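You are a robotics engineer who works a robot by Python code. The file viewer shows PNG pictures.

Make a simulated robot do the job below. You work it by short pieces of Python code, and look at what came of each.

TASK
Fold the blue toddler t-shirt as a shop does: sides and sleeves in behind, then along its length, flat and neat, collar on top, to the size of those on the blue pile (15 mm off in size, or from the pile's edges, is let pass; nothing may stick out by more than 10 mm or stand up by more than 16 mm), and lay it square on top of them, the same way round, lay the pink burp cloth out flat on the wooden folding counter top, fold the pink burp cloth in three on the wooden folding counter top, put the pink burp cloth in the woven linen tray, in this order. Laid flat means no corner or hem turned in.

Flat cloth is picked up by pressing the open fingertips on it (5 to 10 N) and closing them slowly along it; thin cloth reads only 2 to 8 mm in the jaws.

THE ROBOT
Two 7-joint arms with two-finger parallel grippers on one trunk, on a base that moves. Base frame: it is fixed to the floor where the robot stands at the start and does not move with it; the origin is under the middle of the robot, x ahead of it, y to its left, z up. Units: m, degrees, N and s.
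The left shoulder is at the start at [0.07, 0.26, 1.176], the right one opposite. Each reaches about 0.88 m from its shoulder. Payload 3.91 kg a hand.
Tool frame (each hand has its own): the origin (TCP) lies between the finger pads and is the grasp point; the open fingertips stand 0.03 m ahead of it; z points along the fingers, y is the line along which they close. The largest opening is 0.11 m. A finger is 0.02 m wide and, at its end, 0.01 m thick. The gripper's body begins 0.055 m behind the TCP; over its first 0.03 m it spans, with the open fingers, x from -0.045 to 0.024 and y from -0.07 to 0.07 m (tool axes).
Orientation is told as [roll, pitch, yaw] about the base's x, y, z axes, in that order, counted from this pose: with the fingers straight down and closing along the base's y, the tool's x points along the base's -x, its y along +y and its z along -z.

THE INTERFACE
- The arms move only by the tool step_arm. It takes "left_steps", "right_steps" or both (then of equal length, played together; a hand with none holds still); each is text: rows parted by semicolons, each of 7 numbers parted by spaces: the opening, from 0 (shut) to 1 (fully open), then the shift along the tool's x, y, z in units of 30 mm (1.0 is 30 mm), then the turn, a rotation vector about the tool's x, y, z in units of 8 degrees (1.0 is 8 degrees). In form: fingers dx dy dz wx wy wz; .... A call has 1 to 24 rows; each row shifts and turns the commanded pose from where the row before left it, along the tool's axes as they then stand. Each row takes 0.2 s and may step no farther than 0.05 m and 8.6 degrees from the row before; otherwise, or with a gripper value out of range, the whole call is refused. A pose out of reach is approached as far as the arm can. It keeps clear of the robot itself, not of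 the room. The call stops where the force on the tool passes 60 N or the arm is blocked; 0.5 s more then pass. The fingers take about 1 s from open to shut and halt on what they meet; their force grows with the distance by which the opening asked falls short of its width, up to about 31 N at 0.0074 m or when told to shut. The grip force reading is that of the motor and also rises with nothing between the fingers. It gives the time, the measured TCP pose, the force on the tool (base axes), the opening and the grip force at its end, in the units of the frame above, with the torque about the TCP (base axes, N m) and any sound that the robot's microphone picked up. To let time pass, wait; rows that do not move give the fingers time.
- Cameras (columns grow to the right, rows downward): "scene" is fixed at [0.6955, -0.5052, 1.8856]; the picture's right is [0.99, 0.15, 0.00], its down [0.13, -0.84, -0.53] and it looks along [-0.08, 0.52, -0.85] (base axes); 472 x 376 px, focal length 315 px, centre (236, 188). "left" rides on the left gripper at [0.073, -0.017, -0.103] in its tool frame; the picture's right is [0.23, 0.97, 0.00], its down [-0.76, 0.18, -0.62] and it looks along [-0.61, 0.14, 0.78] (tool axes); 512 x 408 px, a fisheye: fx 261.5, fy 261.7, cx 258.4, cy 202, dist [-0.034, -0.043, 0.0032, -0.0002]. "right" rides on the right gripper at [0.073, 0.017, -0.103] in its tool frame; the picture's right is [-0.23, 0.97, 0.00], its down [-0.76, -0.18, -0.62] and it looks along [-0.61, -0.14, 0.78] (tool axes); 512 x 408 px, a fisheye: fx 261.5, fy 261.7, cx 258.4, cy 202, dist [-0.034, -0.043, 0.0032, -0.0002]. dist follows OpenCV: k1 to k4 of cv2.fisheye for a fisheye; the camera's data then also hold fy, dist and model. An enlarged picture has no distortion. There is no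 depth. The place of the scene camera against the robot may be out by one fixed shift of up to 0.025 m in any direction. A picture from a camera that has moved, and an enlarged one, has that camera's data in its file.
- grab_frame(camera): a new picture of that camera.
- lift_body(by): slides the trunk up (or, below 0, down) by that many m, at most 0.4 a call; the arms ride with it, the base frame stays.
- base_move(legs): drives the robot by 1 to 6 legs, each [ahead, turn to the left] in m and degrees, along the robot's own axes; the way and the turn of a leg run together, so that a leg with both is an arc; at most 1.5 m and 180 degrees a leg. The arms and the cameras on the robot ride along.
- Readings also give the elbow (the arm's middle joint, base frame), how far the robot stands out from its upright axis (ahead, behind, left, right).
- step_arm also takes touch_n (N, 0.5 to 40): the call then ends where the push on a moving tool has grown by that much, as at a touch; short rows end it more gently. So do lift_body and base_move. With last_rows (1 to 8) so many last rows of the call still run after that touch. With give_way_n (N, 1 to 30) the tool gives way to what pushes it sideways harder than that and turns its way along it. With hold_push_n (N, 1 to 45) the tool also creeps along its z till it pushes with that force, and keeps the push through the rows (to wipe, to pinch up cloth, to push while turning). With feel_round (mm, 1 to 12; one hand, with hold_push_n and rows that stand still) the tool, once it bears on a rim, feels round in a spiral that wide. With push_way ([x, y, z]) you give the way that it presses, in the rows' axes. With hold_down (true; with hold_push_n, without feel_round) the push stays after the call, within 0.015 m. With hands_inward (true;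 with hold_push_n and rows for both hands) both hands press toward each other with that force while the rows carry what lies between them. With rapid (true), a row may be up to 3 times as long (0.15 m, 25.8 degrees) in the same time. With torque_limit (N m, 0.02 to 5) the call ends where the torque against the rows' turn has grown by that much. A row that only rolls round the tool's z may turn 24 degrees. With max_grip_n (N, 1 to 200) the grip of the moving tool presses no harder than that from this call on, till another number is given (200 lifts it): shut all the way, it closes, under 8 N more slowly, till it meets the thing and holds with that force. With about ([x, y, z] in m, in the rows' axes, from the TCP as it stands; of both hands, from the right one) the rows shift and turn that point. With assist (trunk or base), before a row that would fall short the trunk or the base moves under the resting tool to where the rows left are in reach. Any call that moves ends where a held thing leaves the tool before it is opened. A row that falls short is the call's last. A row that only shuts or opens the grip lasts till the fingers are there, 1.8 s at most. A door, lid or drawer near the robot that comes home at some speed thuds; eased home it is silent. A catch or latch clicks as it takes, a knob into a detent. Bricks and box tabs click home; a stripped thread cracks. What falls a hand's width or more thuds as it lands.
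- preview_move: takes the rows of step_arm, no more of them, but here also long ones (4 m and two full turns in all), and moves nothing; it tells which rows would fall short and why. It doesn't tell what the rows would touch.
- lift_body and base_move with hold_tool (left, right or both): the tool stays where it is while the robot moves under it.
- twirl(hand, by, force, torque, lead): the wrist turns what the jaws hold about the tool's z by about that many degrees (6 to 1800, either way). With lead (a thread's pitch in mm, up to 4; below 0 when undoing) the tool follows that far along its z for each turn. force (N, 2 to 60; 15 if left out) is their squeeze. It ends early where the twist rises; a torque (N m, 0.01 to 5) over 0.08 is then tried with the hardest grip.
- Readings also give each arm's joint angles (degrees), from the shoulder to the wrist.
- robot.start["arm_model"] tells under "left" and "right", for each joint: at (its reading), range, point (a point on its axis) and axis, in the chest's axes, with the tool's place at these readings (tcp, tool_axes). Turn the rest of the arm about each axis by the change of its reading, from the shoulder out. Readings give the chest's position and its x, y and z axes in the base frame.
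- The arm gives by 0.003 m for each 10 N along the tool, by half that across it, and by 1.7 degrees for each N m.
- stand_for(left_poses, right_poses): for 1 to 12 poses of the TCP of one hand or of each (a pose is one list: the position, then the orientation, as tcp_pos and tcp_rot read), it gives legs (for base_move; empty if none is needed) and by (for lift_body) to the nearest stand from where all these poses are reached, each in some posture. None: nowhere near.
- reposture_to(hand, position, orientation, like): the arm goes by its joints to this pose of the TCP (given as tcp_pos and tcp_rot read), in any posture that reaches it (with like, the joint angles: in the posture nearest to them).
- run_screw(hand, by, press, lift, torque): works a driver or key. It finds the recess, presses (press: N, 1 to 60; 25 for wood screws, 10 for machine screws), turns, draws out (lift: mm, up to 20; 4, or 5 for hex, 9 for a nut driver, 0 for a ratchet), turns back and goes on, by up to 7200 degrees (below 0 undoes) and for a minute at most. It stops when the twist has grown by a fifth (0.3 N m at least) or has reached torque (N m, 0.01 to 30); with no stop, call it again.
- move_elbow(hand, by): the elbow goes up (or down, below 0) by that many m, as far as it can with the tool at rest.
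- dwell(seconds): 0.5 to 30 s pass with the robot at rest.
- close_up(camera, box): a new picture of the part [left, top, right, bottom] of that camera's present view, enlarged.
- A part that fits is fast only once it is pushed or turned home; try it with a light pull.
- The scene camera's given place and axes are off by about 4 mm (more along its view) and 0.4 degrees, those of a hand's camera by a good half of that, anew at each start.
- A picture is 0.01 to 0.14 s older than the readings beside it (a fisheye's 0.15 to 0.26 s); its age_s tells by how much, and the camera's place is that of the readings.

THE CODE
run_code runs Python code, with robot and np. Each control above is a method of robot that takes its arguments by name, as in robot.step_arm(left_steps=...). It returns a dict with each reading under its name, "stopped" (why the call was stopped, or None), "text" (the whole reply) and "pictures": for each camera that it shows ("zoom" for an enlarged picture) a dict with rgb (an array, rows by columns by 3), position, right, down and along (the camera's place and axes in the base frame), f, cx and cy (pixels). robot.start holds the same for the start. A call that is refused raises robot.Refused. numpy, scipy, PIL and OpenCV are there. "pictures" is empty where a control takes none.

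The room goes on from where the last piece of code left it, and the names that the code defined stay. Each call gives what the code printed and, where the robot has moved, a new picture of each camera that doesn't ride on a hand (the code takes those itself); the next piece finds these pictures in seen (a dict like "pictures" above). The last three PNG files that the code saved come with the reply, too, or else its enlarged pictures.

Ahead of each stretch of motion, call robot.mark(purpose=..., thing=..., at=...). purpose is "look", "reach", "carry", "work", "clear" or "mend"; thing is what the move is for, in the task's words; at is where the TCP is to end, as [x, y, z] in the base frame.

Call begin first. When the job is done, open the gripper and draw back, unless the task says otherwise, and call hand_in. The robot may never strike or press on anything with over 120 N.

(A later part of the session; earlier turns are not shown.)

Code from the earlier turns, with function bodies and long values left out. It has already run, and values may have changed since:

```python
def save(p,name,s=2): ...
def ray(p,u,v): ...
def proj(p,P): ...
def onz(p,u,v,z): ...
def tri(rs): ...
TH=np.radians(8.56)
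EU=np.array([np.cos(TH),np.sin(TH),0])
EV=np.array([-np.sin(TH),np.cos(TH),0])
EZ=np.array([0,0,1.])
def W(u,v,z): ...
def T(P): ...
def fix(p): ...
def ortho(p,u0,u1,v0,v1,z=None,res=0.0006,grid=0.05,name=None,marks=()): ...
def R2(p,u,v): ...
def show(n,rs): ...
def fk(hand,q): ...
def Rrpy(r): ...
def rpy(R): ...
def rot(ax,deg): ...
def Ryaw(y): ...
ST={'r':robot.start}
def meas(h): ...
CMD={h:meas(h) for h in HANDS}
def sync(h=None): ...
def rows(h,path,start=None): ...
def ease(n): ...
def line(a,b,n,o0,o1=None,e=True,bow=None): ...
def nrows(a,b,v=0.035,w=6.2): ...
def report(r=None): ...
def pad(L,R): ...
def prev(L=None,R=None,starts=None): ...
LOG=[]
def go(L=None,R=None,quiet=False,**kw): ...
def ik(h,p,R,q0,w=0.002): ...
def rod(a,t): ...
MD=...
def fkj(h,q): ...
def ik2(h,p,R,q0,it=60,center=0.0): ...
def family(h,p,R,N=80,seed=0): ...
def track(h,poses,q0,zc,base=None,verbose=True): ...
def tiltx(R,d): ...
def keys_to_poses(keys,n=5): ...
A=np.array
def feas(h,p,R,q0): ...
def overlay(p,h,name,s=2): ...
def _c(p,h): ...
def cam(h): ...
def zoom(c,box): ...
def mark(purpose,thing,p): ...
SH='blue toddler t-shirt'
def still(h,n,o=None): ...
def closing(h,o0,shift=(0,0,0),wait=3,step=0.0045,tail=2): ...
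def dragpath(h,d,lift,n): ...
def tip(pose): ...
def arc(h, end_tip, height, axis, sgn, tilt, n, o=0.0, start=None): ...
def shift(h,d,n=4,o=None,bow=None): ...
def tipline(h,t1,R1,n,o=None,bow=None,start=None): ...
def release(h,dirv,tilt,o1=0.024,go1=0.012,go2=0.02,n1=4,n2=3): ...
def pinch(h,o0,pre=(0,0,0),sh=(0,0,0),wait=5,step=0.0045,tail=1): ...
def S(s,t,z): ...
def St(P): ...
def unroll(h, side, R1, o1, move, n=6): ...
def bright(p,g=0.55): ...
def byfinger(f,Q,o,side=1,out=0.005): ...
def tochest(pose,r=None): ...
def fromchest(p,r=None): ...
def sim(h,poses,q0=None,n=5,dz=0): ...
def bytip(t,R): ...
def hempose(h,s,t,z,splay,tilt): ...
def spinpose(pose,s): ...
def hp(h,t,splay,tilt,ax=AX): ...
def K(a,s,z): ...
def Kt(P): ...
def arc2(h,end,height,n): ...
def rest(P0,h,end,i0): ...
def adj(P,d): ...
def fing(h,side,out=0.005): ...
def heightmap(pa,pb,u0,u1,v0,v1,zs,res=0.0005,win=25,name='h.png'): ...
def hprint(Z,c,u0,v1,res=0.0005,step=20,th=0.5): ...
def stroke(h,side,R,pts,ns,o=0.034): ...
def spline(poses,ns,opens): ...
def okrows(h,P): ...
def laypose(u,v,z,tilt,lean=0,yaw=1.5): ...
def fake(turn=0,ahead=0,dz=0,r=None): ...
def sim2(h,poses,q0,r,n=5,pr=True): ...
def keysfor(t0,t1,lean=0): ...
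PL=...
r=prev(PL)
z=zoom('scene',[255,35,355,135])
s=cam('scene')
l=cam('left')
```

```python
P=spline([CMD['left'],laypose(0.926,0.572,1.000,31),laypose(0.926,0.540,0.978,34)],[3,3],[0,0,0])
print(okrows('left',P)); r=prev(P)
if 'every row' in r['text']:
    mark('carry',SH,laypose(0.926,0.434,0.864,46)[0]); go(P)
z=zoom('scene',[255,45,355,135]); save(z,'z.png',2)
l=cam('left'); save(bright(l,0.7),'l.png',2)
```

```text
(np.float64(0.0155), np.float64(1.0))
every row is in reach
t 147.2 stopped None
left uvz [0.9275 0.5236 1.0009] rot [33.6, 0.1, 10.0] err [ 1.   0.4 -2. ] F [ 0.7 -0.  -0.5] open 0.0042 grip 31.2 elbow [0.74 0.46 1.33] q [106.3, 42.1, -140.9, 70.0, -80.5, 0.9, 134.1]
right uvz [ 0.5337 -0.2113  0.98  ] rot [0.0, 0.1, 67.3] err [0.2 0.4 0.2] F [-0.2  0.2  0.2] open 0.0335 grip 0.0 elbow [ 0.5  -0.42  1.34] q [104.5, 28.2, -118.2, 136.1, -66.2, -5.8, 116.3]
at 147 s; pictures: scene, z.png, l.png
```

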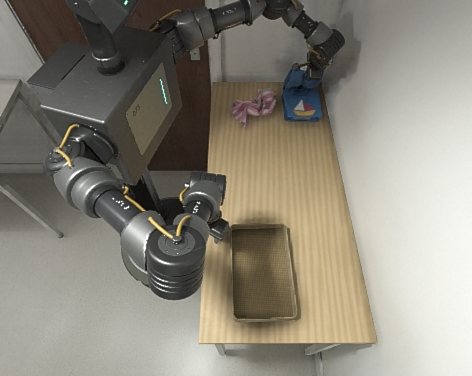

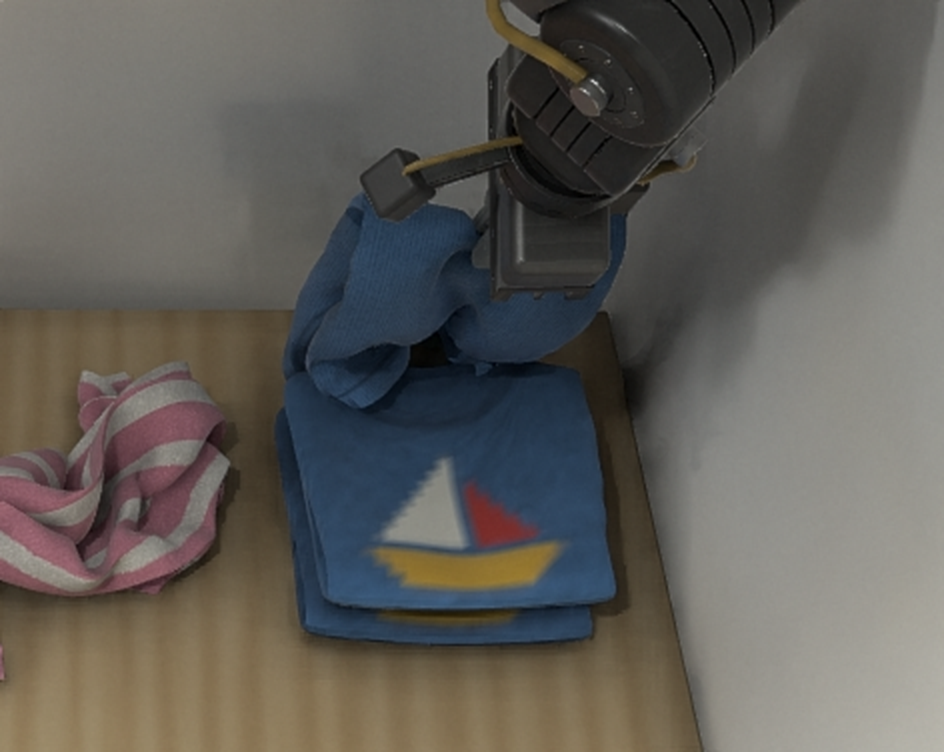

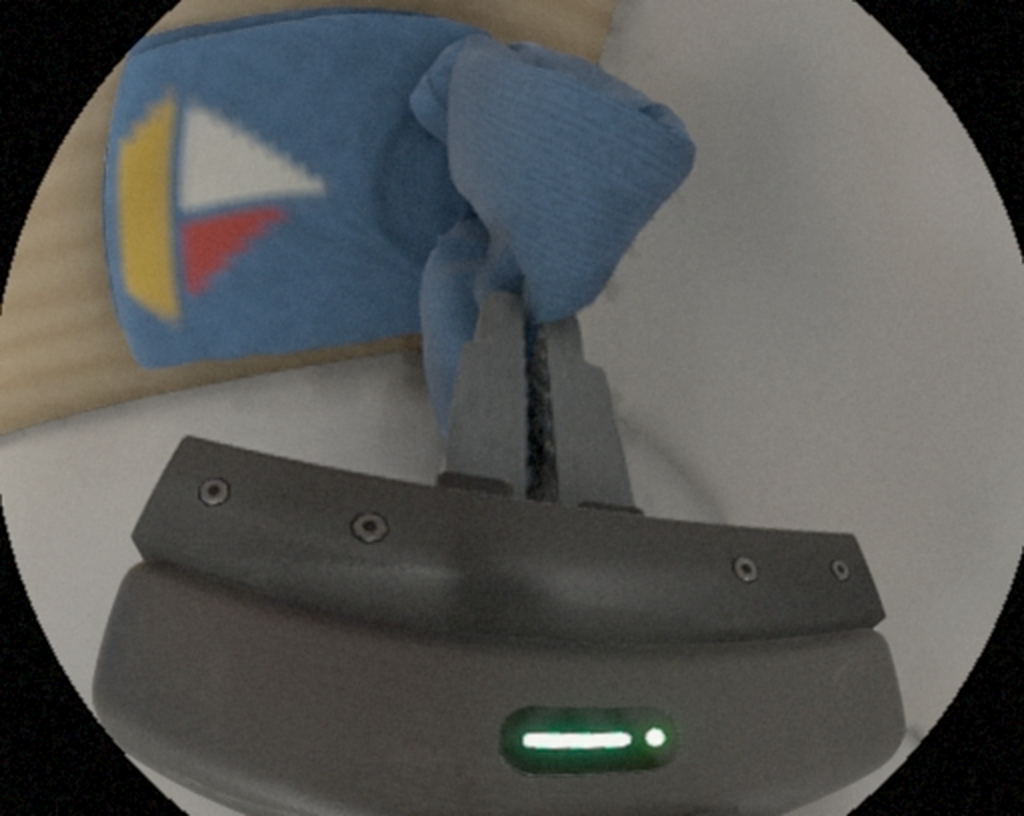

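```python
r_=cam('right'); save(bright(r_,0.7),'r.png',2)
px=proj(r_,A([W(0.925,0.52,0.9)])); print(px)
x,y=px[0]
try:
    zr=zoom('right',[x-50,max(0,y-40),x+50,max(0,y-40)+80]); save(bright(zr,0.6),'zr.png',2)
except Exception as e: print(e)
z=zoom('scene',[268,55,338,111]); save(bright(z,0.6),'z.png',2)
```

```text
[[328.07107571 374.34189218]]
414 is not a number from 0 to 408
at 147 s; pictures: r.png, z.png
```

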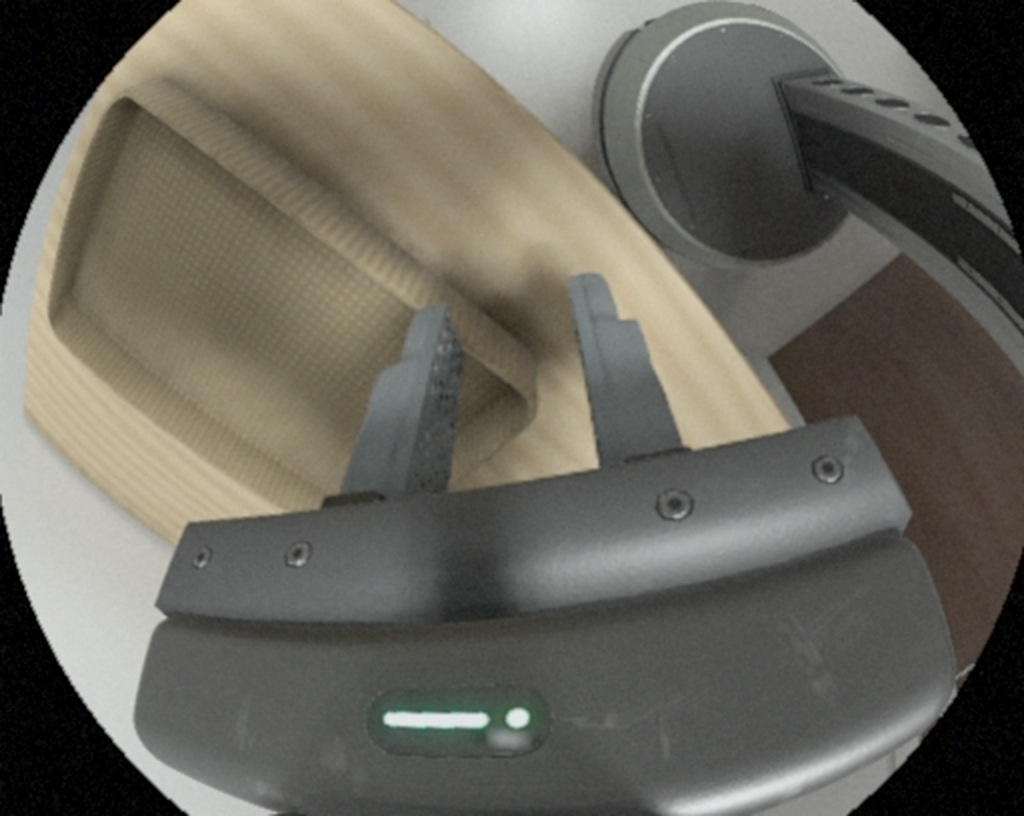

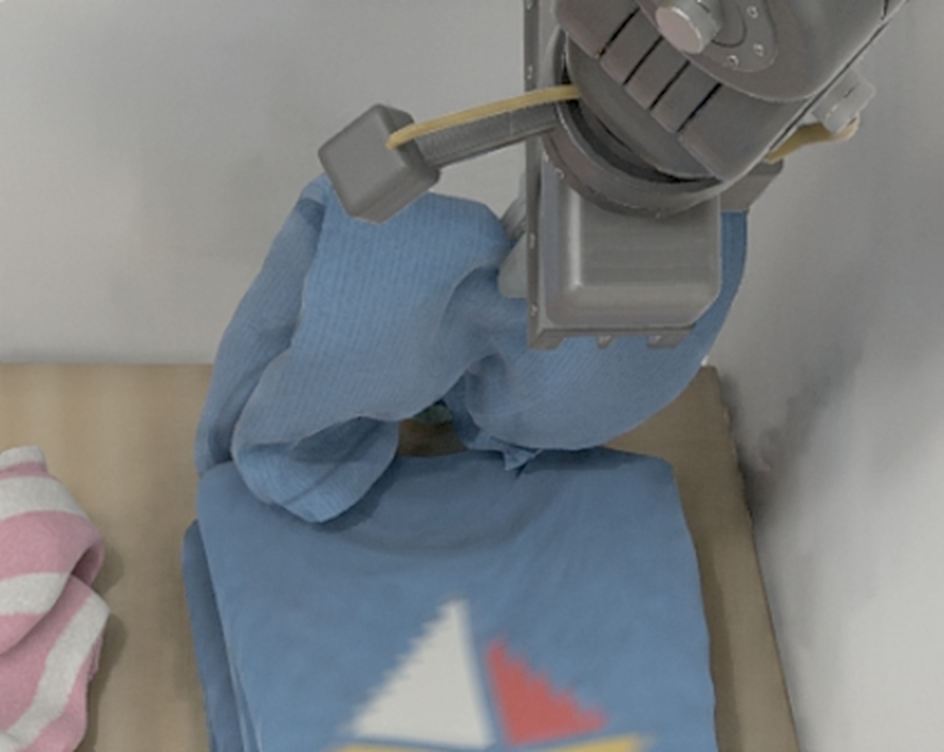

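```python
for n,(x,y) in dict(nearlow=(320,518),nearleft=(238,460),nearin=(395,440),fartip=(517,466),farbody=(590,445),nearsh=(205,470),pileNL=(200,480),pileFR=(672,462)).items():
    rr=R2(z,x,y); o,d=rr
    for zz in (0.853,0.87):
        X=o+d*(zz-o[2])/d[2]; print(n,zz,np.round(T(X),3),end='   ')
    print()
zl=zoom('left',[170,5,330,133]); save(bright(zl,0.6),'zl.png',2)
```

```text
nearlow 0.853 [0.882 0.559 0.853]   nearlow 0.87 [0.877 0.54  0.87 ]   
nearleft 0.853 [0.855 0.589 0.853]   nearleft 0.87 [0.851 0.569 0.87 ]   
nearin 0.853 [0.912 0.6   0.853]   nearin 0.87 [0.908 0.58  0.87 ]   
fartip 0.853 [0.955 0.586 0.853]   fartip 0.87 [0.949 0.566 0.87 ]   
farbody 0.853 [0.982 0.597 0.853]   farbody 0.87 [0.976 0.577 0.87 ]   
nearsh 0.853 [0.843 0.584 0.853]   nearsh 0.87 [0.839 0.564 0.87 ]   
pileNL 0.853 [0.841 0.579 0.853]   pileNL 0.87 [0.837 0.559 0.87 ]   
pileFR 0.853 [1.01  0.588 0.853]   pileFR 0.87 [1.004 0.568 0.87 ]
at 147 s; pictures: zl.png
```

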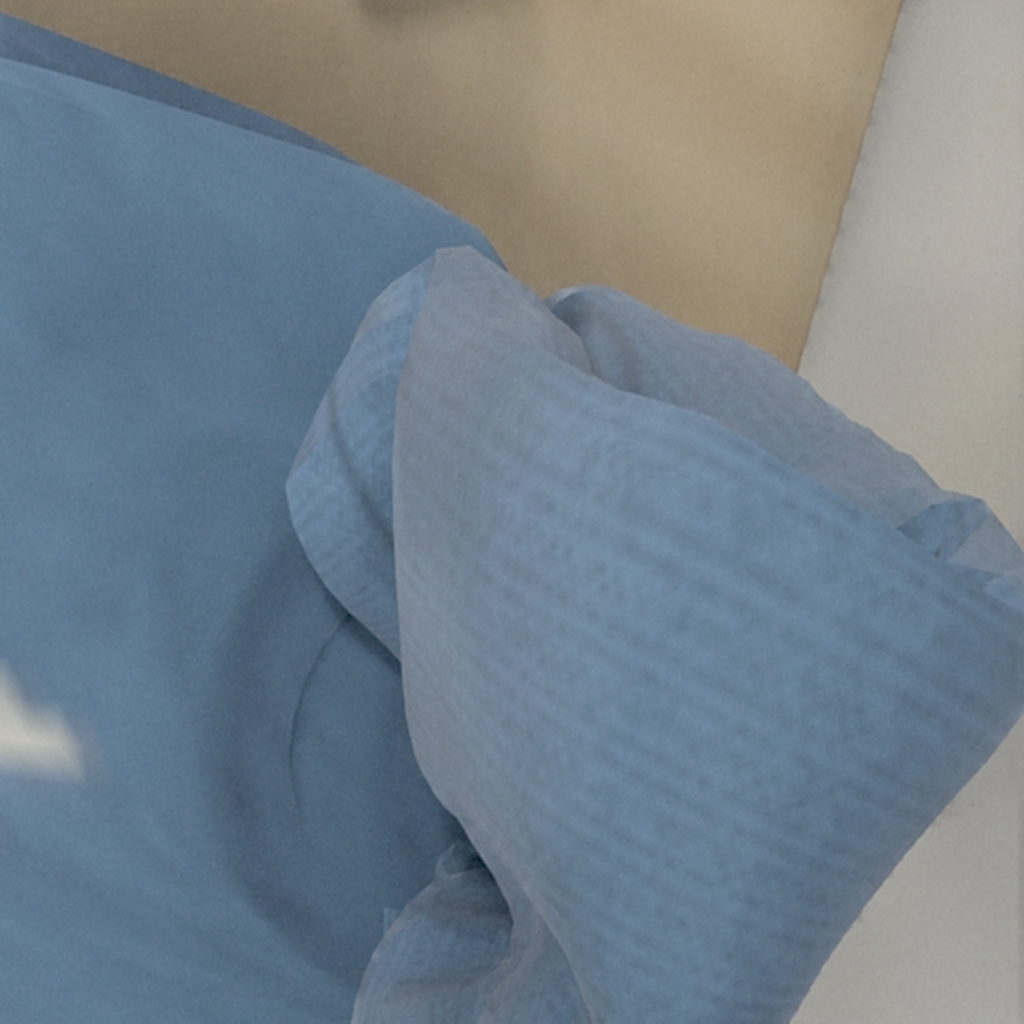

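```python
import os,glob,time
fs=sorted(glob.glob('*.png'),key=os.path.getmtime)
print([(f,int(time.time()-os.path.getmtime(f))) for f in fs][-30:])
print(os.getcwd())
pv=[k for k,v in globals().items() if isinstance(v,dict) and 'rgb' in v]
for k in pv: print(k,globals()[k]['rgb'].shape,np.round(T(globals()[k]['position']),3))
for t in LOG[-8:]: print(t[:420].replace('\n',' | ')); print()
```

```text
[('L0.png', 4387), ('R0.png', 4387), ('S0.png', 4386), ('c.png', 677), ('a.png', 411), ('b.png', 404), ('s.png', 346), ('l.png', 269), ('r.png', 224), ('z.png', 224), ('zl.png', 114)]
/workdir/runs/start0
L0 (408, 512, 3) [0.382 0.432 1.26 ]
R0 (408, 512, 3) [0.246 0.005 1.266]
S0 (376, 472, 3) [ 0.613 -0.603  1.886]
ZL (512, 512, 3) [0.382 0.432 1.26 ]
ZR (512, 512, 3) [0.246 0.005 1.266]
ZL2 (512, 512, 3) [0.382 0.432 1.26 ]
Z2 (376, 472, 3) [ 0.613 -0.603  1.886]
Z1 (376, 472, 3) [ 0.613 -0.603  1.886]
Z3 (376, 472, 3) [ 0.613 -0.603  1.886]
z (376, 472, 3) [ 0.613 -0.603  1.886]
ZL3 (512, 512, 3) [0.382 0.432 1.26 ]
ZR3 (512, 512, 3) [0.246 0.005 1.266]
ZR4 (512, 512, 3) [0.246 0.005 1.266]
q (512, 512, 3) [0.657 0.246 1.091]
s (376, 472, 3) [ 0.613 -0.603  1.886]
ZD (512, 512, 3) [0.382 0.432 1.26 ]
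ZD2 (376, 472, 3) [ 0.613 -0.603  1.886]
Lc (408, 512, 3) [0.657 0.246 1.091]
Rc (408, 512, 3) [ 0.506 -0.004  0.948]
Zc (512, 512, 3) [0.878 0.289 1.071]
Zr (512, 512, 3) [ 0.48  -0.264  1.083]
Zl (512, 512, 3) [0.854 0.521 1.121]
Zs (376, 472, 3) [ 0.613 -0.603  1.886]
Za (512, 512, 3) [0.617 0.26  0.984]
Zb (512, 512, 3) [ 0.564 -0.008  0.985]
Zr2 (512, 512, 3) [0.649 0.013 1.072]
ZP (376, 472, 3) [ 0.613 -0.603  1.886]
Zs2 (376, 472, 3) [ 0.613 -0.603  1.886]
l (408, 512, 3) [0.855 0.449 1.075]
r_ (408, 512, 3) [ 0.48  -0.264  1.084]
zl (512, 512, 3) [0.855 0.449 1.075]
time: 122.1 | left_tcp_pos: [0.6534, 0.1947, 0.8631] | left_tcp_rot: [-2.9, 0.1, -97.8] | left_force: [-0.1, 0.1, 0.2] | left_moment: [-0.01, 0.01, -0.02] | left_opening: 0.0431 | left_gripper_force: 0.0 | left_joint angles: [87.4, 15.5, -119.1, 110.9, -62.5, -9.7, 94.9] | left_elbow: [0.718, 0.393, 1.239] | right_tcp_pos: [0.5591, -0.1298, 0.98] | right_tcp_rot: [0.0, 0.1, 67.3] | right_force: [-0.1, 0.1, 0.2] | right_moment: [0.0, -0.02, 

time: 123.5 | left_tcp_pos: [0.6532, 0.1948, 0.8551] | left_tcp_rot: [-3.0, 0.1, -97.8] | left_force: [0.4, 0.6, 5.4] | left_mean force: [0.16, 0.2, 1.81] | left_moment: [0.03, 0.15, -0.02] | left_opening: 0.043 | left_gripper_force: 0.1 | left_joint angles: [86.4, 15.5, -119.3, 109.8, -62.1, -10.2, 94.0] | left_elbow: [0.717, 0.392, 1.233] | right_tcp_pos: [0.5588, -0.1298, 0.98] | right_tcp_rot: [0.0, 0.1, 67.3] | right_force: [0.0, 0.2, 

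time: 128.3 | left_tcp_pos: [0.6454, 0.196, 0.8552] | left_tcp_rot: [-2.9, -0.3, -97.6] | left_force: [1.0, -0.7, 6.4] | left_mean force: [1.44, -0.53, 7.0] | left_moment: [-0.02, 0.03, 0.01] | left_opening: 0.0043 | left_gripper_force: 31.2 | left_joint angles: [86.0, 15.8, -119.1, 111.5, -62.3, -11.4, 95.3] | left_elbow: [0.717, 0.394, 1.23] | right_tcp_pos: [0.5588, -0.13, 0.98] | right_tcp_rot: [0.0, 0.1, 67.3] | right_force: [-0.1, 0.2

time: 130.4 | left_tcp_pos: [0.6355, 0.1974, 0.9429] | left_tcp_rot: [-7.9, 0.0, -97.5] | left_force: [-0.3, 0.1, -0.5] | left_moment: [-0.03, -0.03, -0.02] | left_opening: 0.0043 | left_gripper_force: 30.6 | left_joint angles: [95.7, 17.8, -112.9, 119.2, -67.2, 2.4, 101.6] | left_elbow: [0.718, 0.4061, 1.295] | right_tcp_pos: [0.5591, -0.1299, 0.9798] | right_tcp_rot: [0.0, 0.1, 67.3] | right_force: [-0.3, 0.0, 0.3] | right_moment: [0.0, -

time: 132.9 | left_tcp_pos: [0.6177, 0.2079, 1.0743] | left_tcp_rot: [-13.9, 0.0, -95.7] | left_force: [-0.4, -0.1, -0.9] | left_moment: [0.01, -0.06, -0.03] | left_opening: 0.0043 | left_gripper_force: 31.3 | left_joint angles: [110.2, 22.4, -103.6, 125.7, -70.1, 25.1, 108.1] | left_elbow: [0.696, 0.438, 1.389] | right_tcp_pos: [0.559, -0.13, 0.9799] | right_tcp_rot: [0.0, 0.1, 67.3] | right_force: [-0.4, 0.1, 0.1] | right_moment: [-0.02, 

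time: 139.4 | left_tcp_pos: [0.8292, 0.7217, 1.1064] | left_tcp_rot: [19.8, -0.1, 9.9] | left_force: [0.6, 0.1, -0.5] | left_moment: [-0.03, 0.11, -0.04] | left_opening: 0.0042 | left_gripper_force: 30.9 | left_joint angles: [123.6, 50.6, -146.0, 62.7, -82.4, 13.2, 112.6] | left_elbow: [0.609, 0.621, 1.39] | right_tcp_pos: [0.559, -0.1296, 0.98] | right_tcp_rot: [0.0, 0.1, 67.3] | right_force: [-0.1, 0.2, 0.1] | right_moment: [-0.02, -0.02,

time: 144.8 | left_tcp_pos: [0.8299, 0.7177, 1.0409] | left_tcp_rot: [27.7, -0.1, 9.8] | left_force: [0.8, 0.2, 0.0] | left_moment: [-0.07, 0.12, 0.01] | left_opening: 0.0042 | left_gripper_force: 30.7 | left_joint angles: [114.3, 49.7, -144.1, 66.8, -78.6, 4.3, 121.5] | left_elbow: [0.629, 0.613, 1.355] | right_tcp_pos: [0.5592, -0.1296, 0.9799] | right_tcp_rot: [0.0, 0.1, 67.3] | right_force: [-0.2, 0.1, 0.0] | right_moment: [-0.01, -0.02

time: 147.2 | left_tcp_pos: [0.8392, 0.6558, 1.0009] | left_tcp_rot: [33.6, 0.1, 10.0] | left_force: [0.7, 0.1, -0.5] | left_moment: [-0.03, 0.12, 0.02] | left_opening: 0.0042 | left_gripper_force: 31.2 | left_joint angles: [106.3, 42.1, -140.9, 70.0, -80.5, 0.9, 134.1] | left_elbow: [0.665, 0.568, 1.331] | right_tcp_pos: [0.5592, -0.1295, 0.98] | right_tcp_rot: [0.0, 0.1, 67.3] | right_force: [-0.2, 0.2, 0.2] | right_moment: [-0.02, -0.03,
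at 147 s; pictures: none, as the robot has not moved
```

View /workdir/runs/start0/c.png

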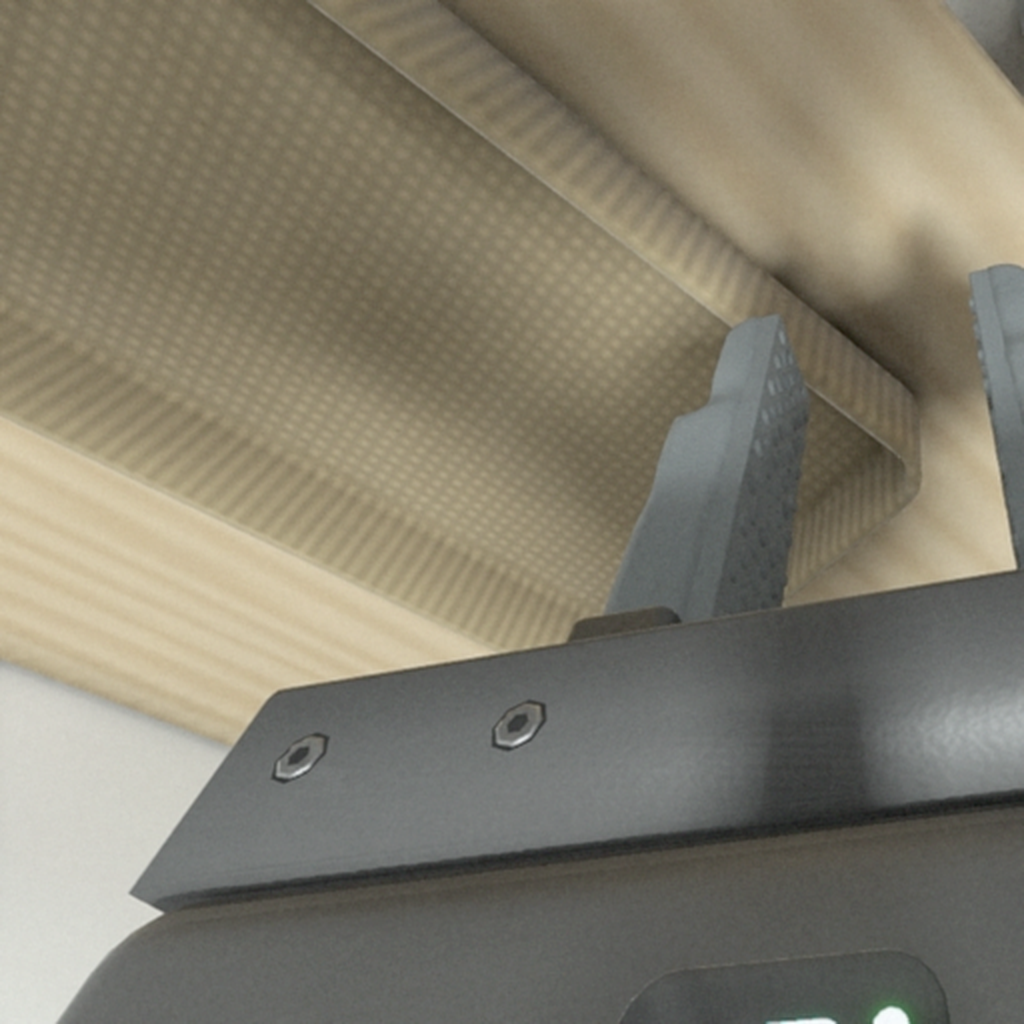

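View /workdir/runs/start0/a.png

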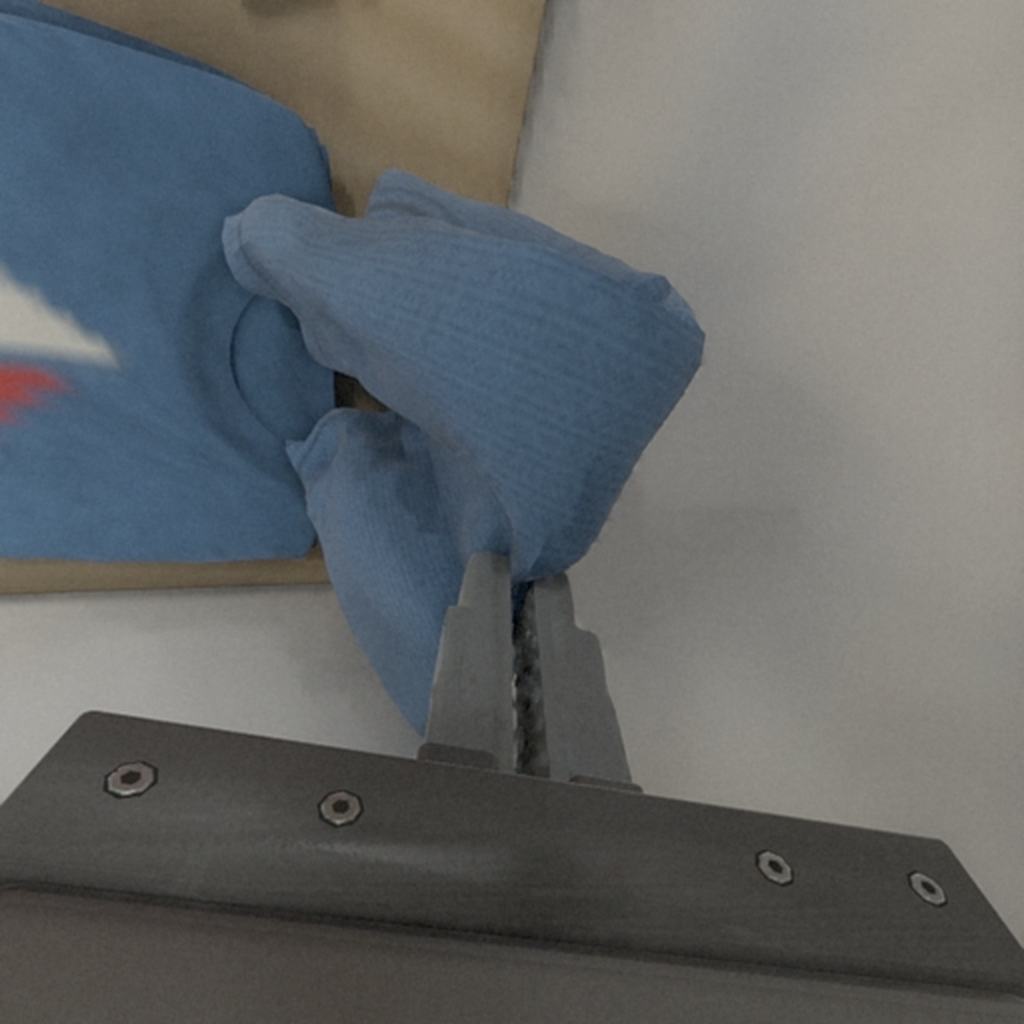

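View /workdir/runs/start0/b.png

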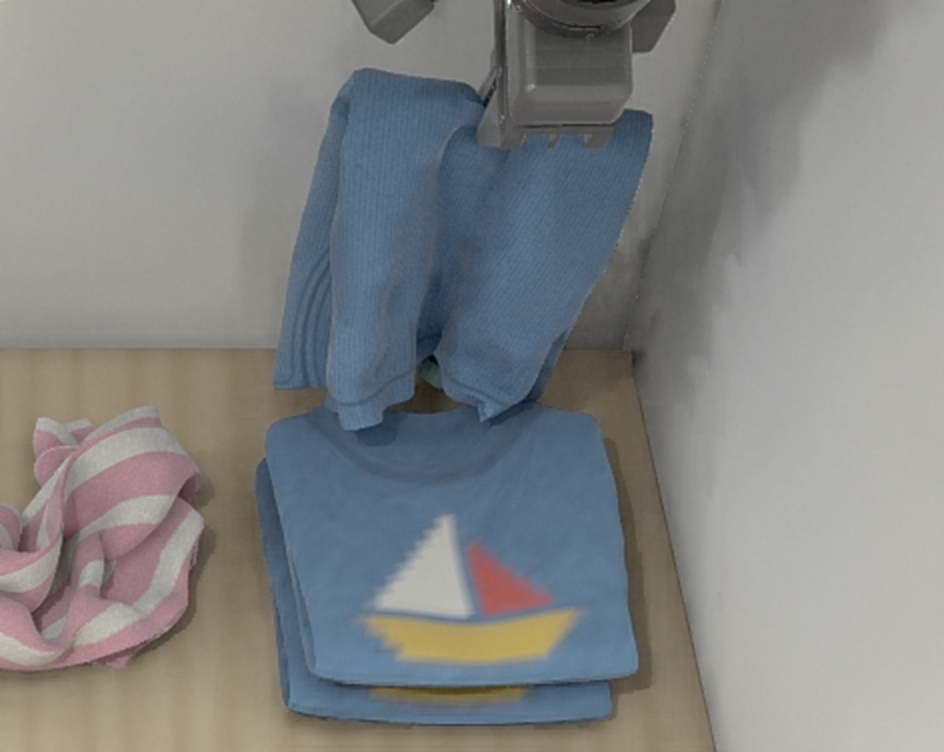

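```python
P=spline([CMD['left'],laypose(0.926,0.490,0.965,38),laypose(0.926,0.448,0.930,42),laypose(0.926,0.428,0.880,45)],[4,4,4],[0,0,0,0])
print(okrows('left',P)); r=prev(P)
if 'every row' in r['text']:
    go(P)
    z=zoom('scene',[262,55,352,127]); save(bright(z,0.7),'z.png',2)
    l=cam('left'); save(bright(l,0.7),'l.png',2)
```

```text
(np.float64(0.0165), np.float64(1.0))
every row is in reach
t 150.3 stopped None
left uvz [0.9268 0.4071 0.9001] rot [44.9, -0.3, 10.1] err [ 0.3  0.3 -1.1] F [0.5 0.  0.2] open 0.0042 grip 30.5 elbow [0.77 0.32 1.23] q [87.2, 19.7, -141.3, 53.9, -83.0, 2.7, 146.4]
right uvz [ 0.5337 -0.2115  0.98  ] rot [0.0, 0.1, 67.3] err [0.1 0.2 0.2] F [-0.2  0.1  0.3] open 0.0335 grip 0.2 elbow [ 0.5  -0.42  1.34] q [104.5, 28.2, -118.2, 136.1, -66.2, -5.8, 116.3]
at 150 s; pictures: scene, z.png, l.png
```

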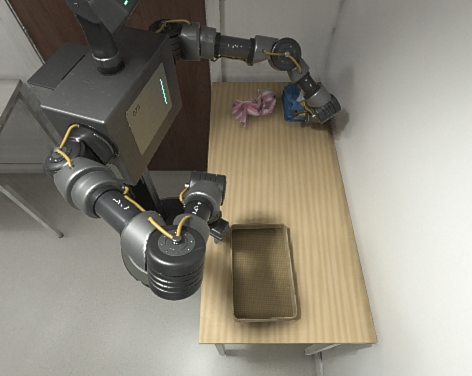

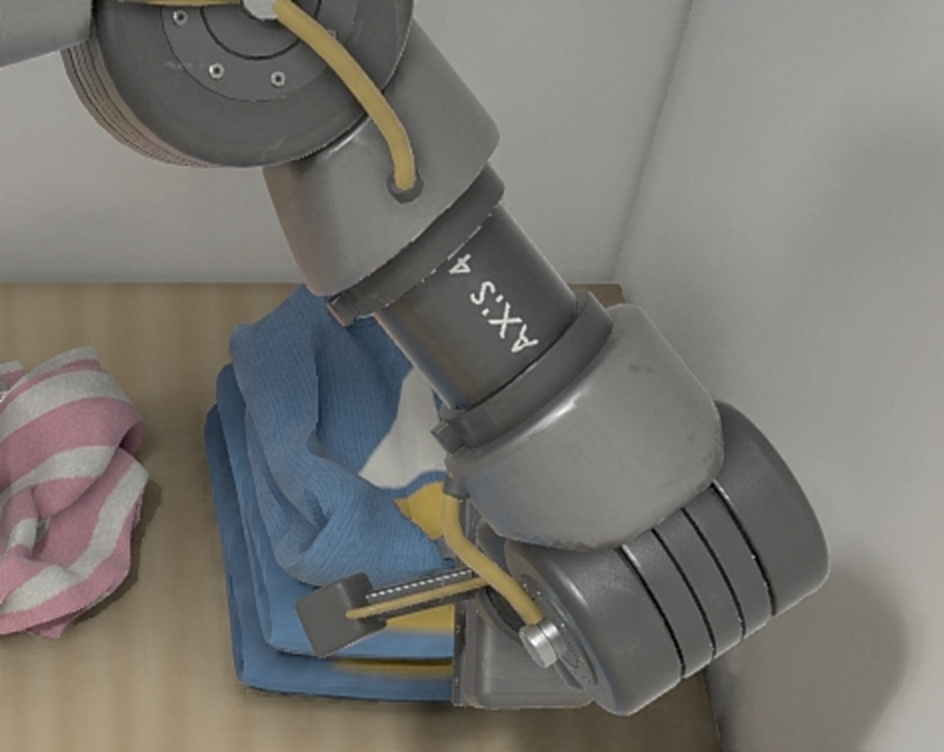

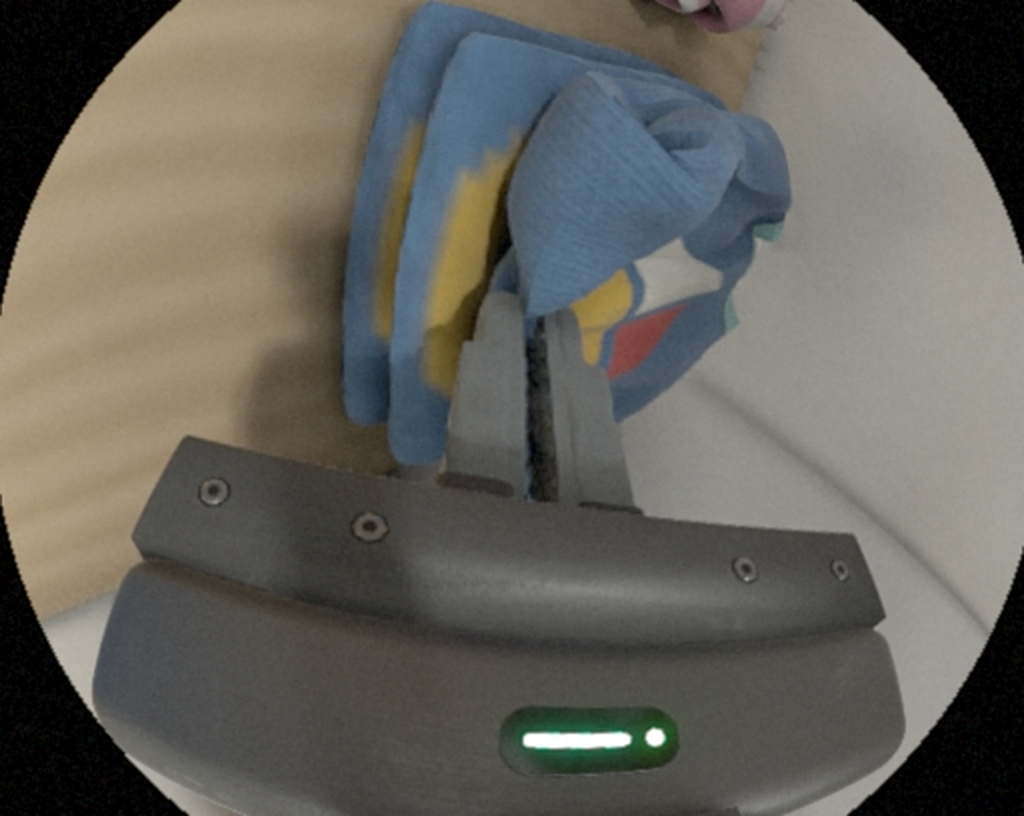

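```python
def stand(u,v,th,z):
    r=dict(ST['r']); Rn=rot(EZ,th+np.degrees(TH)); r['chest position']=W(u,v,z)-0.003*Rn[:,0]; r['chest axes']=Rn.T; return r
def hq(h,t,tilt,splay=0,yaw=0):
    # back-to-back hands; tilt: fingers toward +u; splay: wrist outward
    R=Ryaw(-90) if h=='left' else Ryaw(90)
    R=rot(EZ,yaw)@rot(EV,-tilt)@rot(EU,-splay if h=='left' else splay)@R
    return bytip(W(*t),R)
qL0=[87.4,15.5,-119.1,110.9,-62.5,-9.7,94.9]; qR0=[104.5,28.2,-118.2,136.1,-66.2,-5.8,116.3]
for ub,zc in((0.05,1.27),(0.05,1.15),(-0.02,1.2)):
    r0=stand(ub,0.13,0,zc); print('stand',ub,zc)
    for h,q0,s in(('left',qL0,1),('right',qR0,-1)):
        v=0.13+s*0.062
        ps=[hq(h,(0.58,v,0.90),0,5),hq(h,(0.58,v,0.90),0,5),hq(h,(0.50,v,0.88),45,5),hq(h,(0.495,v,0.83),80,5),hq(h,(0.495,v,0.83),90,5),hq(h,(0.49,v,0.99),40,5),hq(h,(0.64,v,0.83),-10,5)]
        print(sim2(h,ps,q0,r0))
```

```text
stand 0.05 1.27
left [  95.    8. -116.   88.  -60.    7.   81.] err 0.0 elbow [0.49 0.42 1.29]
left [  96.    8. -117.   88.  -59.    7.   81.] err 0.0 elbow [0.49 0.42 1.29]
left [  93.  -23. -145.  124.  -84.  -55.  163.] err 0.0019 elbow [0.46 0.23 1.26]
left [  66.   -3. -147.  105.  -20. -115.   75.] err 0.0135 elbow [0.45 0.35 1.09]
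left [  64.   -5. -147.   97.  -27. -115.   81.] err 0.0437 elbow [0.44 0.34 1.08]
left [  87.    7. -136.  139.   80. -114.  -24.] err 0.0 elbow [0.49 0.41 1.23]
left [  41.  -15.   -9.   59.    7. -110.  -79.] err 0.0002 elbow [0.38 0.29 1.01]
(np.float64(0.1121), 0)
right [  96.    8. -117.   88.  -59.    7.   81.] err 0.0 elbow [ 0.49 -0.16  1.29]
right [  96.    8. -117.   88.  -59.    7.   81.] err 0.0 elbow [ 0.49 -0.16  1.29]
right [  93.  -23. -145.  124.  -84.  -55.  162.] err 0.0019 elbow [0.46 0.03 1.26]
right [  66.   -3. -147.  105.  -20. -115.   74.] err 0.0135 elbow [ 0.45 -0.09  1.09]
right [  64.   -5. -147.   97.  -27. -115.   81.] err 0.0436 elbow [ 0.44 -0.08  1.08]
right [  87.    7. -136.  139.   80. -114.  -24.] err 0.0 elbow [ 0.49 -0.15  1.23]
right [  41.  -15.   -9.   59.    7. -110.  -79.] err 0.0002 elbow [ 0.38 -0.03  1.01]
(np.float64(0.112), 0)
stand 0.05 1.15
left [ 110.    9. -115.   94.  -62.   19.   86.] err 0.0 elbow [0.48 0.42 1.27]
left [ 112.    9. -118.   95.  -59.   20.   87.] err 0.0 elbow [0.47 0.42 1.28]
left [ 113.  -20. -130.  139.  -84.  -42.  164.] err 0.0 elbow [0.44 0.24 1.27]
left [ 104.  -23. -147.  128.  -84.  -60.  172.] err 0.1373 elbow [0.45 0.23 1.21]
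left [ 104.  -23. -147.  126.  -84.  -61.  172.] err 0.175 elbow [0.45 0.23 1.21]
left [ 147.  -13. -130.  142.  -44.  -24.  140.] err 0.0 elbow [0.33 0.28 1.44]
left [ 100.   -2. -126.   60.  -62.   38.   66.] err 0.0 elbow [0.49 0.35 1.2 ]
(np.float64(0.175), 0)
right [ 111.    9. -116.   94.  -61.   19.   86.] err 0.0 elbow [ 0.48 -0.16  1.27]
right [ 112.    8. -118.   95.  -59.   20.   87.] err 0.0 elbow [ 0.47 -0.16  1.28]
right [ 113.  -20. -130.  139.  -84.  -42.  164.] err 0.0 elbow [0.44 0.02 1.27]
right [ 104.  -23. -147.  128.  -84.  -60.  172.] err 0.1373 elbow [0.45 0.03 1.21]
right [ 104.  -23. -147.  126.  -84.  -61.  172.] err 0.175 elbow [0.45 0.03 1.21]
right [ 147.  -13. -130.  142.  -45.  -24.  140.] err 0.0 elbow [ 0.33 -0.02  1.44]
right [ 100.   -2. -126.   60.  -62.   38.   66.] err 0.0 elbow [ 0.49 -0.09  1.2 ]
(np.float64(0.175), 0)
stand -0.02 1.2
left [ 102.    4. -118.   72.  -62.   22.   71.] err 0.0 elbow [0.42 0.39 1.27]
left [ 103.    3. -120.   72.  -60.   23.   72.] err 0.0 elbow [0.42 0.39 1.27]
left [ 104.   -6. -131.  122.  -70.  -49.  130.] err 0.0001 elbow [0.42 0.33 1.27]
left [  89.  -23. -147.  102.  -84.  -63.  149.] err 0.0956 elbow [0.39 0.23 1.17]
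left [  76.   -3. -147.  105.  -20. -115.   75.] err 0.0136 elbow [0.41 0.35 1.08]
left [  31.    2.  -38.  130.    0. -115.  -52.] err 0.0215 elbow [0.26 0.38 0.89]
left [  59.  -16.   -0.   36.   -1. -105.  -74.] err 0.0001 elbow [0.38 0.29 1.04]
(np.float64(0.1225), 0)
right [ 103.    3. -119.   72.  -61.   22.   71.] err 0.0 elbow [ 0.42 -0.13  1.27]
right [ 103.    3. -120.   72.  -60.   23.   72.] err 0.0 elbow [ 0.42 -0.13  1.27]
right [ 104.   -6. -131.  122.  -70.  -49.  130.] err 0.0001 elbow [ 0.42 -0.07  1.27]
right [  89.  -23. -147.  102.  -84.  -63.  149.] err 0.0954 elbow [0.39 0.03 1.17]
right [  76.   -4. -147.  105.  -20. -115.   75.] err 0.0136 elbow [ 0.41 -0.09  1.08]
right [  31.    2.  -38.  130.    0. -115.  -52.] err 0.0216 elbow [ 0.26 -0.12  0.89]
right [  60.  -16.   -0.   36.   -1. -105.  -74.] err 0.0001 elbow [ 0.38 -0.03  1.04]
(np.float64(0.1223), 0)
at 150 s; pictures: none, as the robot has not moved
```

```python
rng=np.random.default_rng(0)
def sols(h,pose,r,n=40):
    lo,hi=MD[h][5].T; p,R=tochest(pose,r); out=[]
    for i in range(n):
        q=rng.uniform(lo,hi); q,e,pts=ik2(h,p,R,q,it=60)
        if e<1e-3:
            q,e,pts=ik2(h,p,R,q,it=40,center=0.5); q,e,pts=ik2(h,p,R,q,it=30)
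            if e<1e-3 and not any(np.abs(q-o[0]).max()<20 for o in out): out.append((q,T(fromchest(pts[3],r)),np.min(np.minimum(q-lo,hi-q))))
    return out
for ub,zc in((0.05,1.27),(0.05,1.15),(-0.05,1.15)):
    r0=stand(ub,0.13,0,zc); print('stand',ub,zc)
    for tilt in (90,70,45,20,0):
        t=(0.495,0.192,0.83) if tilt>30 else (0.62,0.192,0.83)
        print(' tilt',tilt,[(np.round(q).astype(int).tolist(),np.round(e,2).tolist(),round(m)) for q,e,m in sols('left',hq('left',t,tilt,5),r0,25)])
```

```text
stand 0.05 1.27
 tilt 90 [([-17, 0, -40, 97, 34, 11, -95], [0.03, 0.37, 0.9], 23)]
 tilt 70 [([-14, 2, -46, 110, 44, -21, -102], [0.05, 0.38, 0.9], 25), ([64, 4, -135, 111, -29, -111, 73], [0.45, 0.39, 1.09], 4)]
 tilt 45 [([-6, -10, -42, 118, 69, -55, -132], [0.1, 0.31, 0.9], 13), ([41, 22, -83, 119, -43, -92, 36], [0.36, 0.51, 1.0], 23), ([50, 24, -100, 120, -14, -91, 23], [0.39, 0.51, 1.03], 24)]
 tilt 20 [([21, -7, -20, 93, -15, -95, -55], [0.28, 0.33, 0.93], 16), ([79, 12, -106, 88, -61, -28, 71], [0.48, 0.44, 1.19], 23), ([23, -4, -31, 93, 21, -95, -80], [0.29, 0.34, 0.93], 19)]
 tilt 0 [([32, -12, -19, 77, 15, -109, -83], [0.34, 0.3, 0.97], 6), ([85, 5, -114, 69, -61, 6, 66], [0.49, 0.39, 1.22], 23)]
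stand 0.05 1.15
 tilt 90 [([-13, 4, -52, 120, 47, -7, -109], [0.05, 0.39, 0.78], 24)]
 tilt 70 [([-11, -6, -50, 130, 60, -35, -130], [0.07, 0.33, 0.78], 14)]
 tilt 45 [([15, 7, -40, 134, -36, -107, -17], [0.24, 0.42, 0.79], 8), ([32, 19, -66, 134, -7, -107, -15], [0.32, 0.49, 0.85], 8), ([58, 22, -101, 134, 26, -107, -13], [0.42, 0.5, 0.95], 8)]
 tilt 20 [([101, 10, -115, 100, -60, -13, 88], [0.49, 0.43, 1.21], 24), ([30, -9, -23, 104, 1, -114, -67], [0.33, 0.32, 0.84], 1)]
 tilt 0 [([101, 6, -118, 81, -60, 16, 77], [0.49, 0.4, 1.21], 24)]
stand -0.05 1.15
 tilt 90 [([-1, 1, -44, 109, 41, -14, -101], [0.04, 0.38, 0.77], 24), ([83, -2, -145, 110, -17, -115, 70], [0.39, 0.36, 1.08], 0)]
 tilt 70 [([73, 17, -112, 118, -35, -98, 56], [0.37, 0.47, 1.03], 17), ([7, -2, -48, 117, 59, -44, -116], [0.08, 0.35, 0.78], 21)]
 tilt 45 [([24, 6, -34, 119, -31, -96, -25], [0.19, 0.41, 0.81], 19), ([42, 19, -74, 119, 37, -96, -51], [0.27, 0.48, 0.88], 19), ([101, 0, -127, 117, -68, -49, 118], [0.39, 0.36, 1.21], 16), ([32, 15, -55, 119, 6, -95, -40], [0.23, 0.47, 0.84], 20)]
 tilt 20 [([94, 7, -109, 72, -61, -6, 65], [0.4, 0.41, 1.17], 23), ([44, -9, -27, 77, 35, -103, -96], [0.3, 0.31, 0.9], 12)]
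 tilt 0 [([96, -9, -131, 38, -61, 39, 56], [0.39, 0.31, 1.17], 14), ([92, -19, 134, 24, 73, 35, 170], [0.38, 0.29, 1.14], 2), ([55, -15, -10, 56, 12, -111, -83], [0.33, 0.29, 0.96], 4), ([70, -11, 9, 23, -74, -97, -9], [0.38, 0.32, 1.05], 10), ([83, -23, 27, 2, 74, -65, -144], [0.37, 0.26, 1.13], 0)]
at 150 s; pictures: none, as the robot has not moved
```

```python
def yp(u,v,z,yaw,tilt=0):
    return bytip(W(u,v,z),rot(EZ,yaw)@rot(EU,tilt)@Ryaw(0))
ks=[CMD['left'],laypose(0.926,0.465,0.965,38),laypose(0.922,0.495,1.055,26),yp(0.89,0.43,1.115,-22,12),yp(0.82,0.15,1.12,-100,0)]
P=spline(ks,[4,4,4,11],[0]*5)
print(okrows('left',P)); r=prev(P)
if 'every row' in r['text'] and okrows('left',P)[0]<0.05 and okrows('left',P)[1]<8.6:
    mark('mend',SH,ks[-1][0]); go(P)
    z=zoom('scene',[235,55,355,190]); save(bright(z,0.7),'z.png',2)
    l=cam('left'); save(bright(l,0.7),'l.png',2)
```

```text
(np.float64(0.0314), np.float64(7.16))
every row is in reach
t 155.6 stopped None
left uvz [0.8195 0.1504 1.1497] rot [0.1, 0.0, -91.6] err [-0.5  0.4 -0.3] F [-0.  -0.1 -0.4] open 0.0042 grip 31.1 elbow [0.71 0.36 1.48] q [127.9, 24.8, -125.3, 102.0, -65.9, 29.4, 81.0]
right uvz [ 0.5335 -0.2113  0.9801] rot [0.0, 0.1, 67.3] err [-0.   0.4  0.3] F [-0.2  0.3  0.3] open 0.0335 grip 0.1 elbow [ 0.5  -0.42  1.34] q [104.7, 28.2, -118.5, 136.1, -65.9, -5.8, 116.3]
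at 156 s; pictures: scene, z.png, l.png
```

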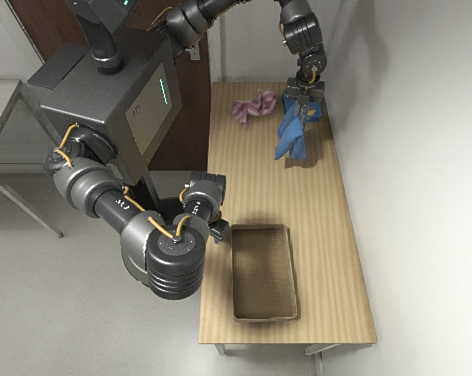

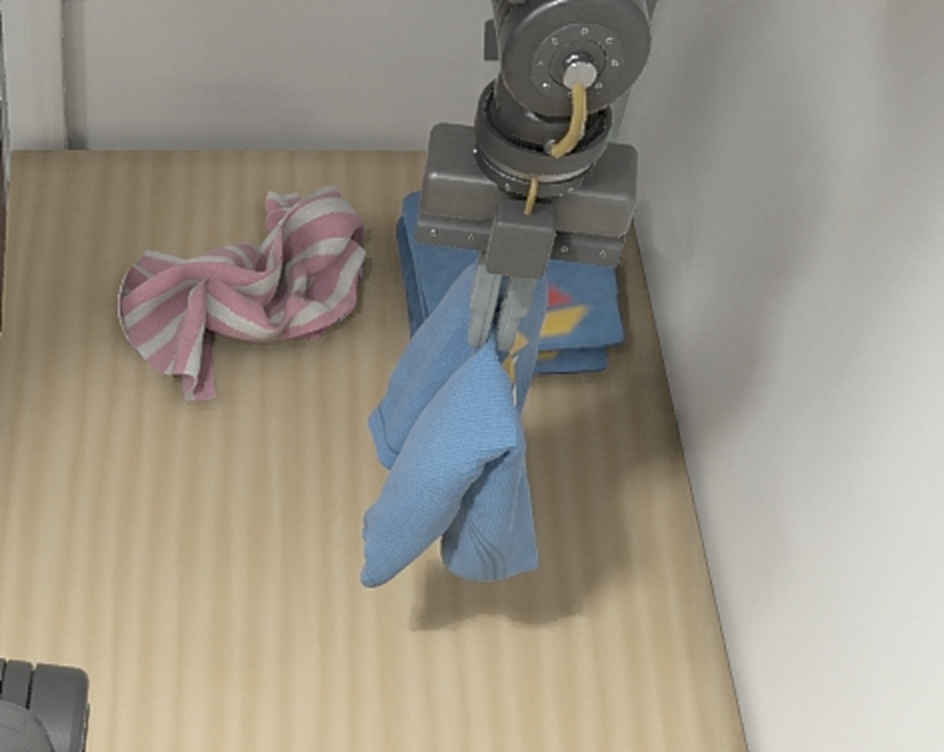

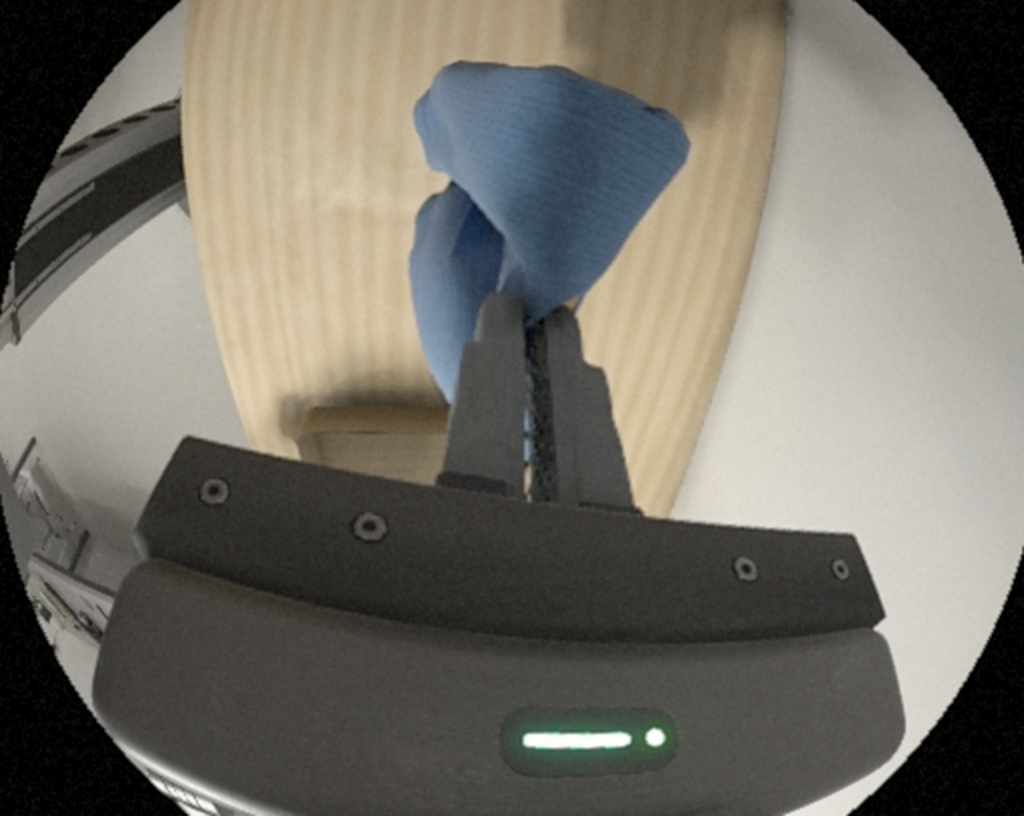

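```python
mark('mend',SH,W(0.53,0.36,1.15))
r=robot.base_move(legs=[[-0.25,18.4]]); ST['r']=r; LOG.append(r['text']); sync(); report()
b=r['robot x, y, heading']; print(b, np.round(T(A([b[0],b[1],0])),3), b[2]-np.degrees(TH), r['chest position'])
z=zoom('scene',[262,55,342,127]); save(bright(z,0.7),'z.png',2)
```

```text
t 158.6 stopped None
left uvz [0.54   0.3633 1.149 ] rot [0.0, 0.0, -73.8] err [0. 0. 0.] F [ 0.   0.  -0.7] open 0.0041 grip 31.2 elbow [0.37 0.53 1.47] q [127.8, 24.9, -125.2, 101.9, -65.9, 29.5, 80.9]
right uvz [ 0.3776 -0.0685  0.9797] rot [0.0, 0.1, 85.1] err [0. 0. 0.] F [-0.1  0.2  0.3] open 0.0335 grip 0.1 elbow [ 0.41 -0.28  1.34] q [104.7, 28.2, -118.4, 136.1, -65.9, -5.8, 116.3]
[-0.0116, 0.1411, 8.0] [0.01  0.141 0.   ] -0.5600000000000005 [-0.0141, 0.1408, 1.2713]
at 159 s; pictures: scene, z.png
```

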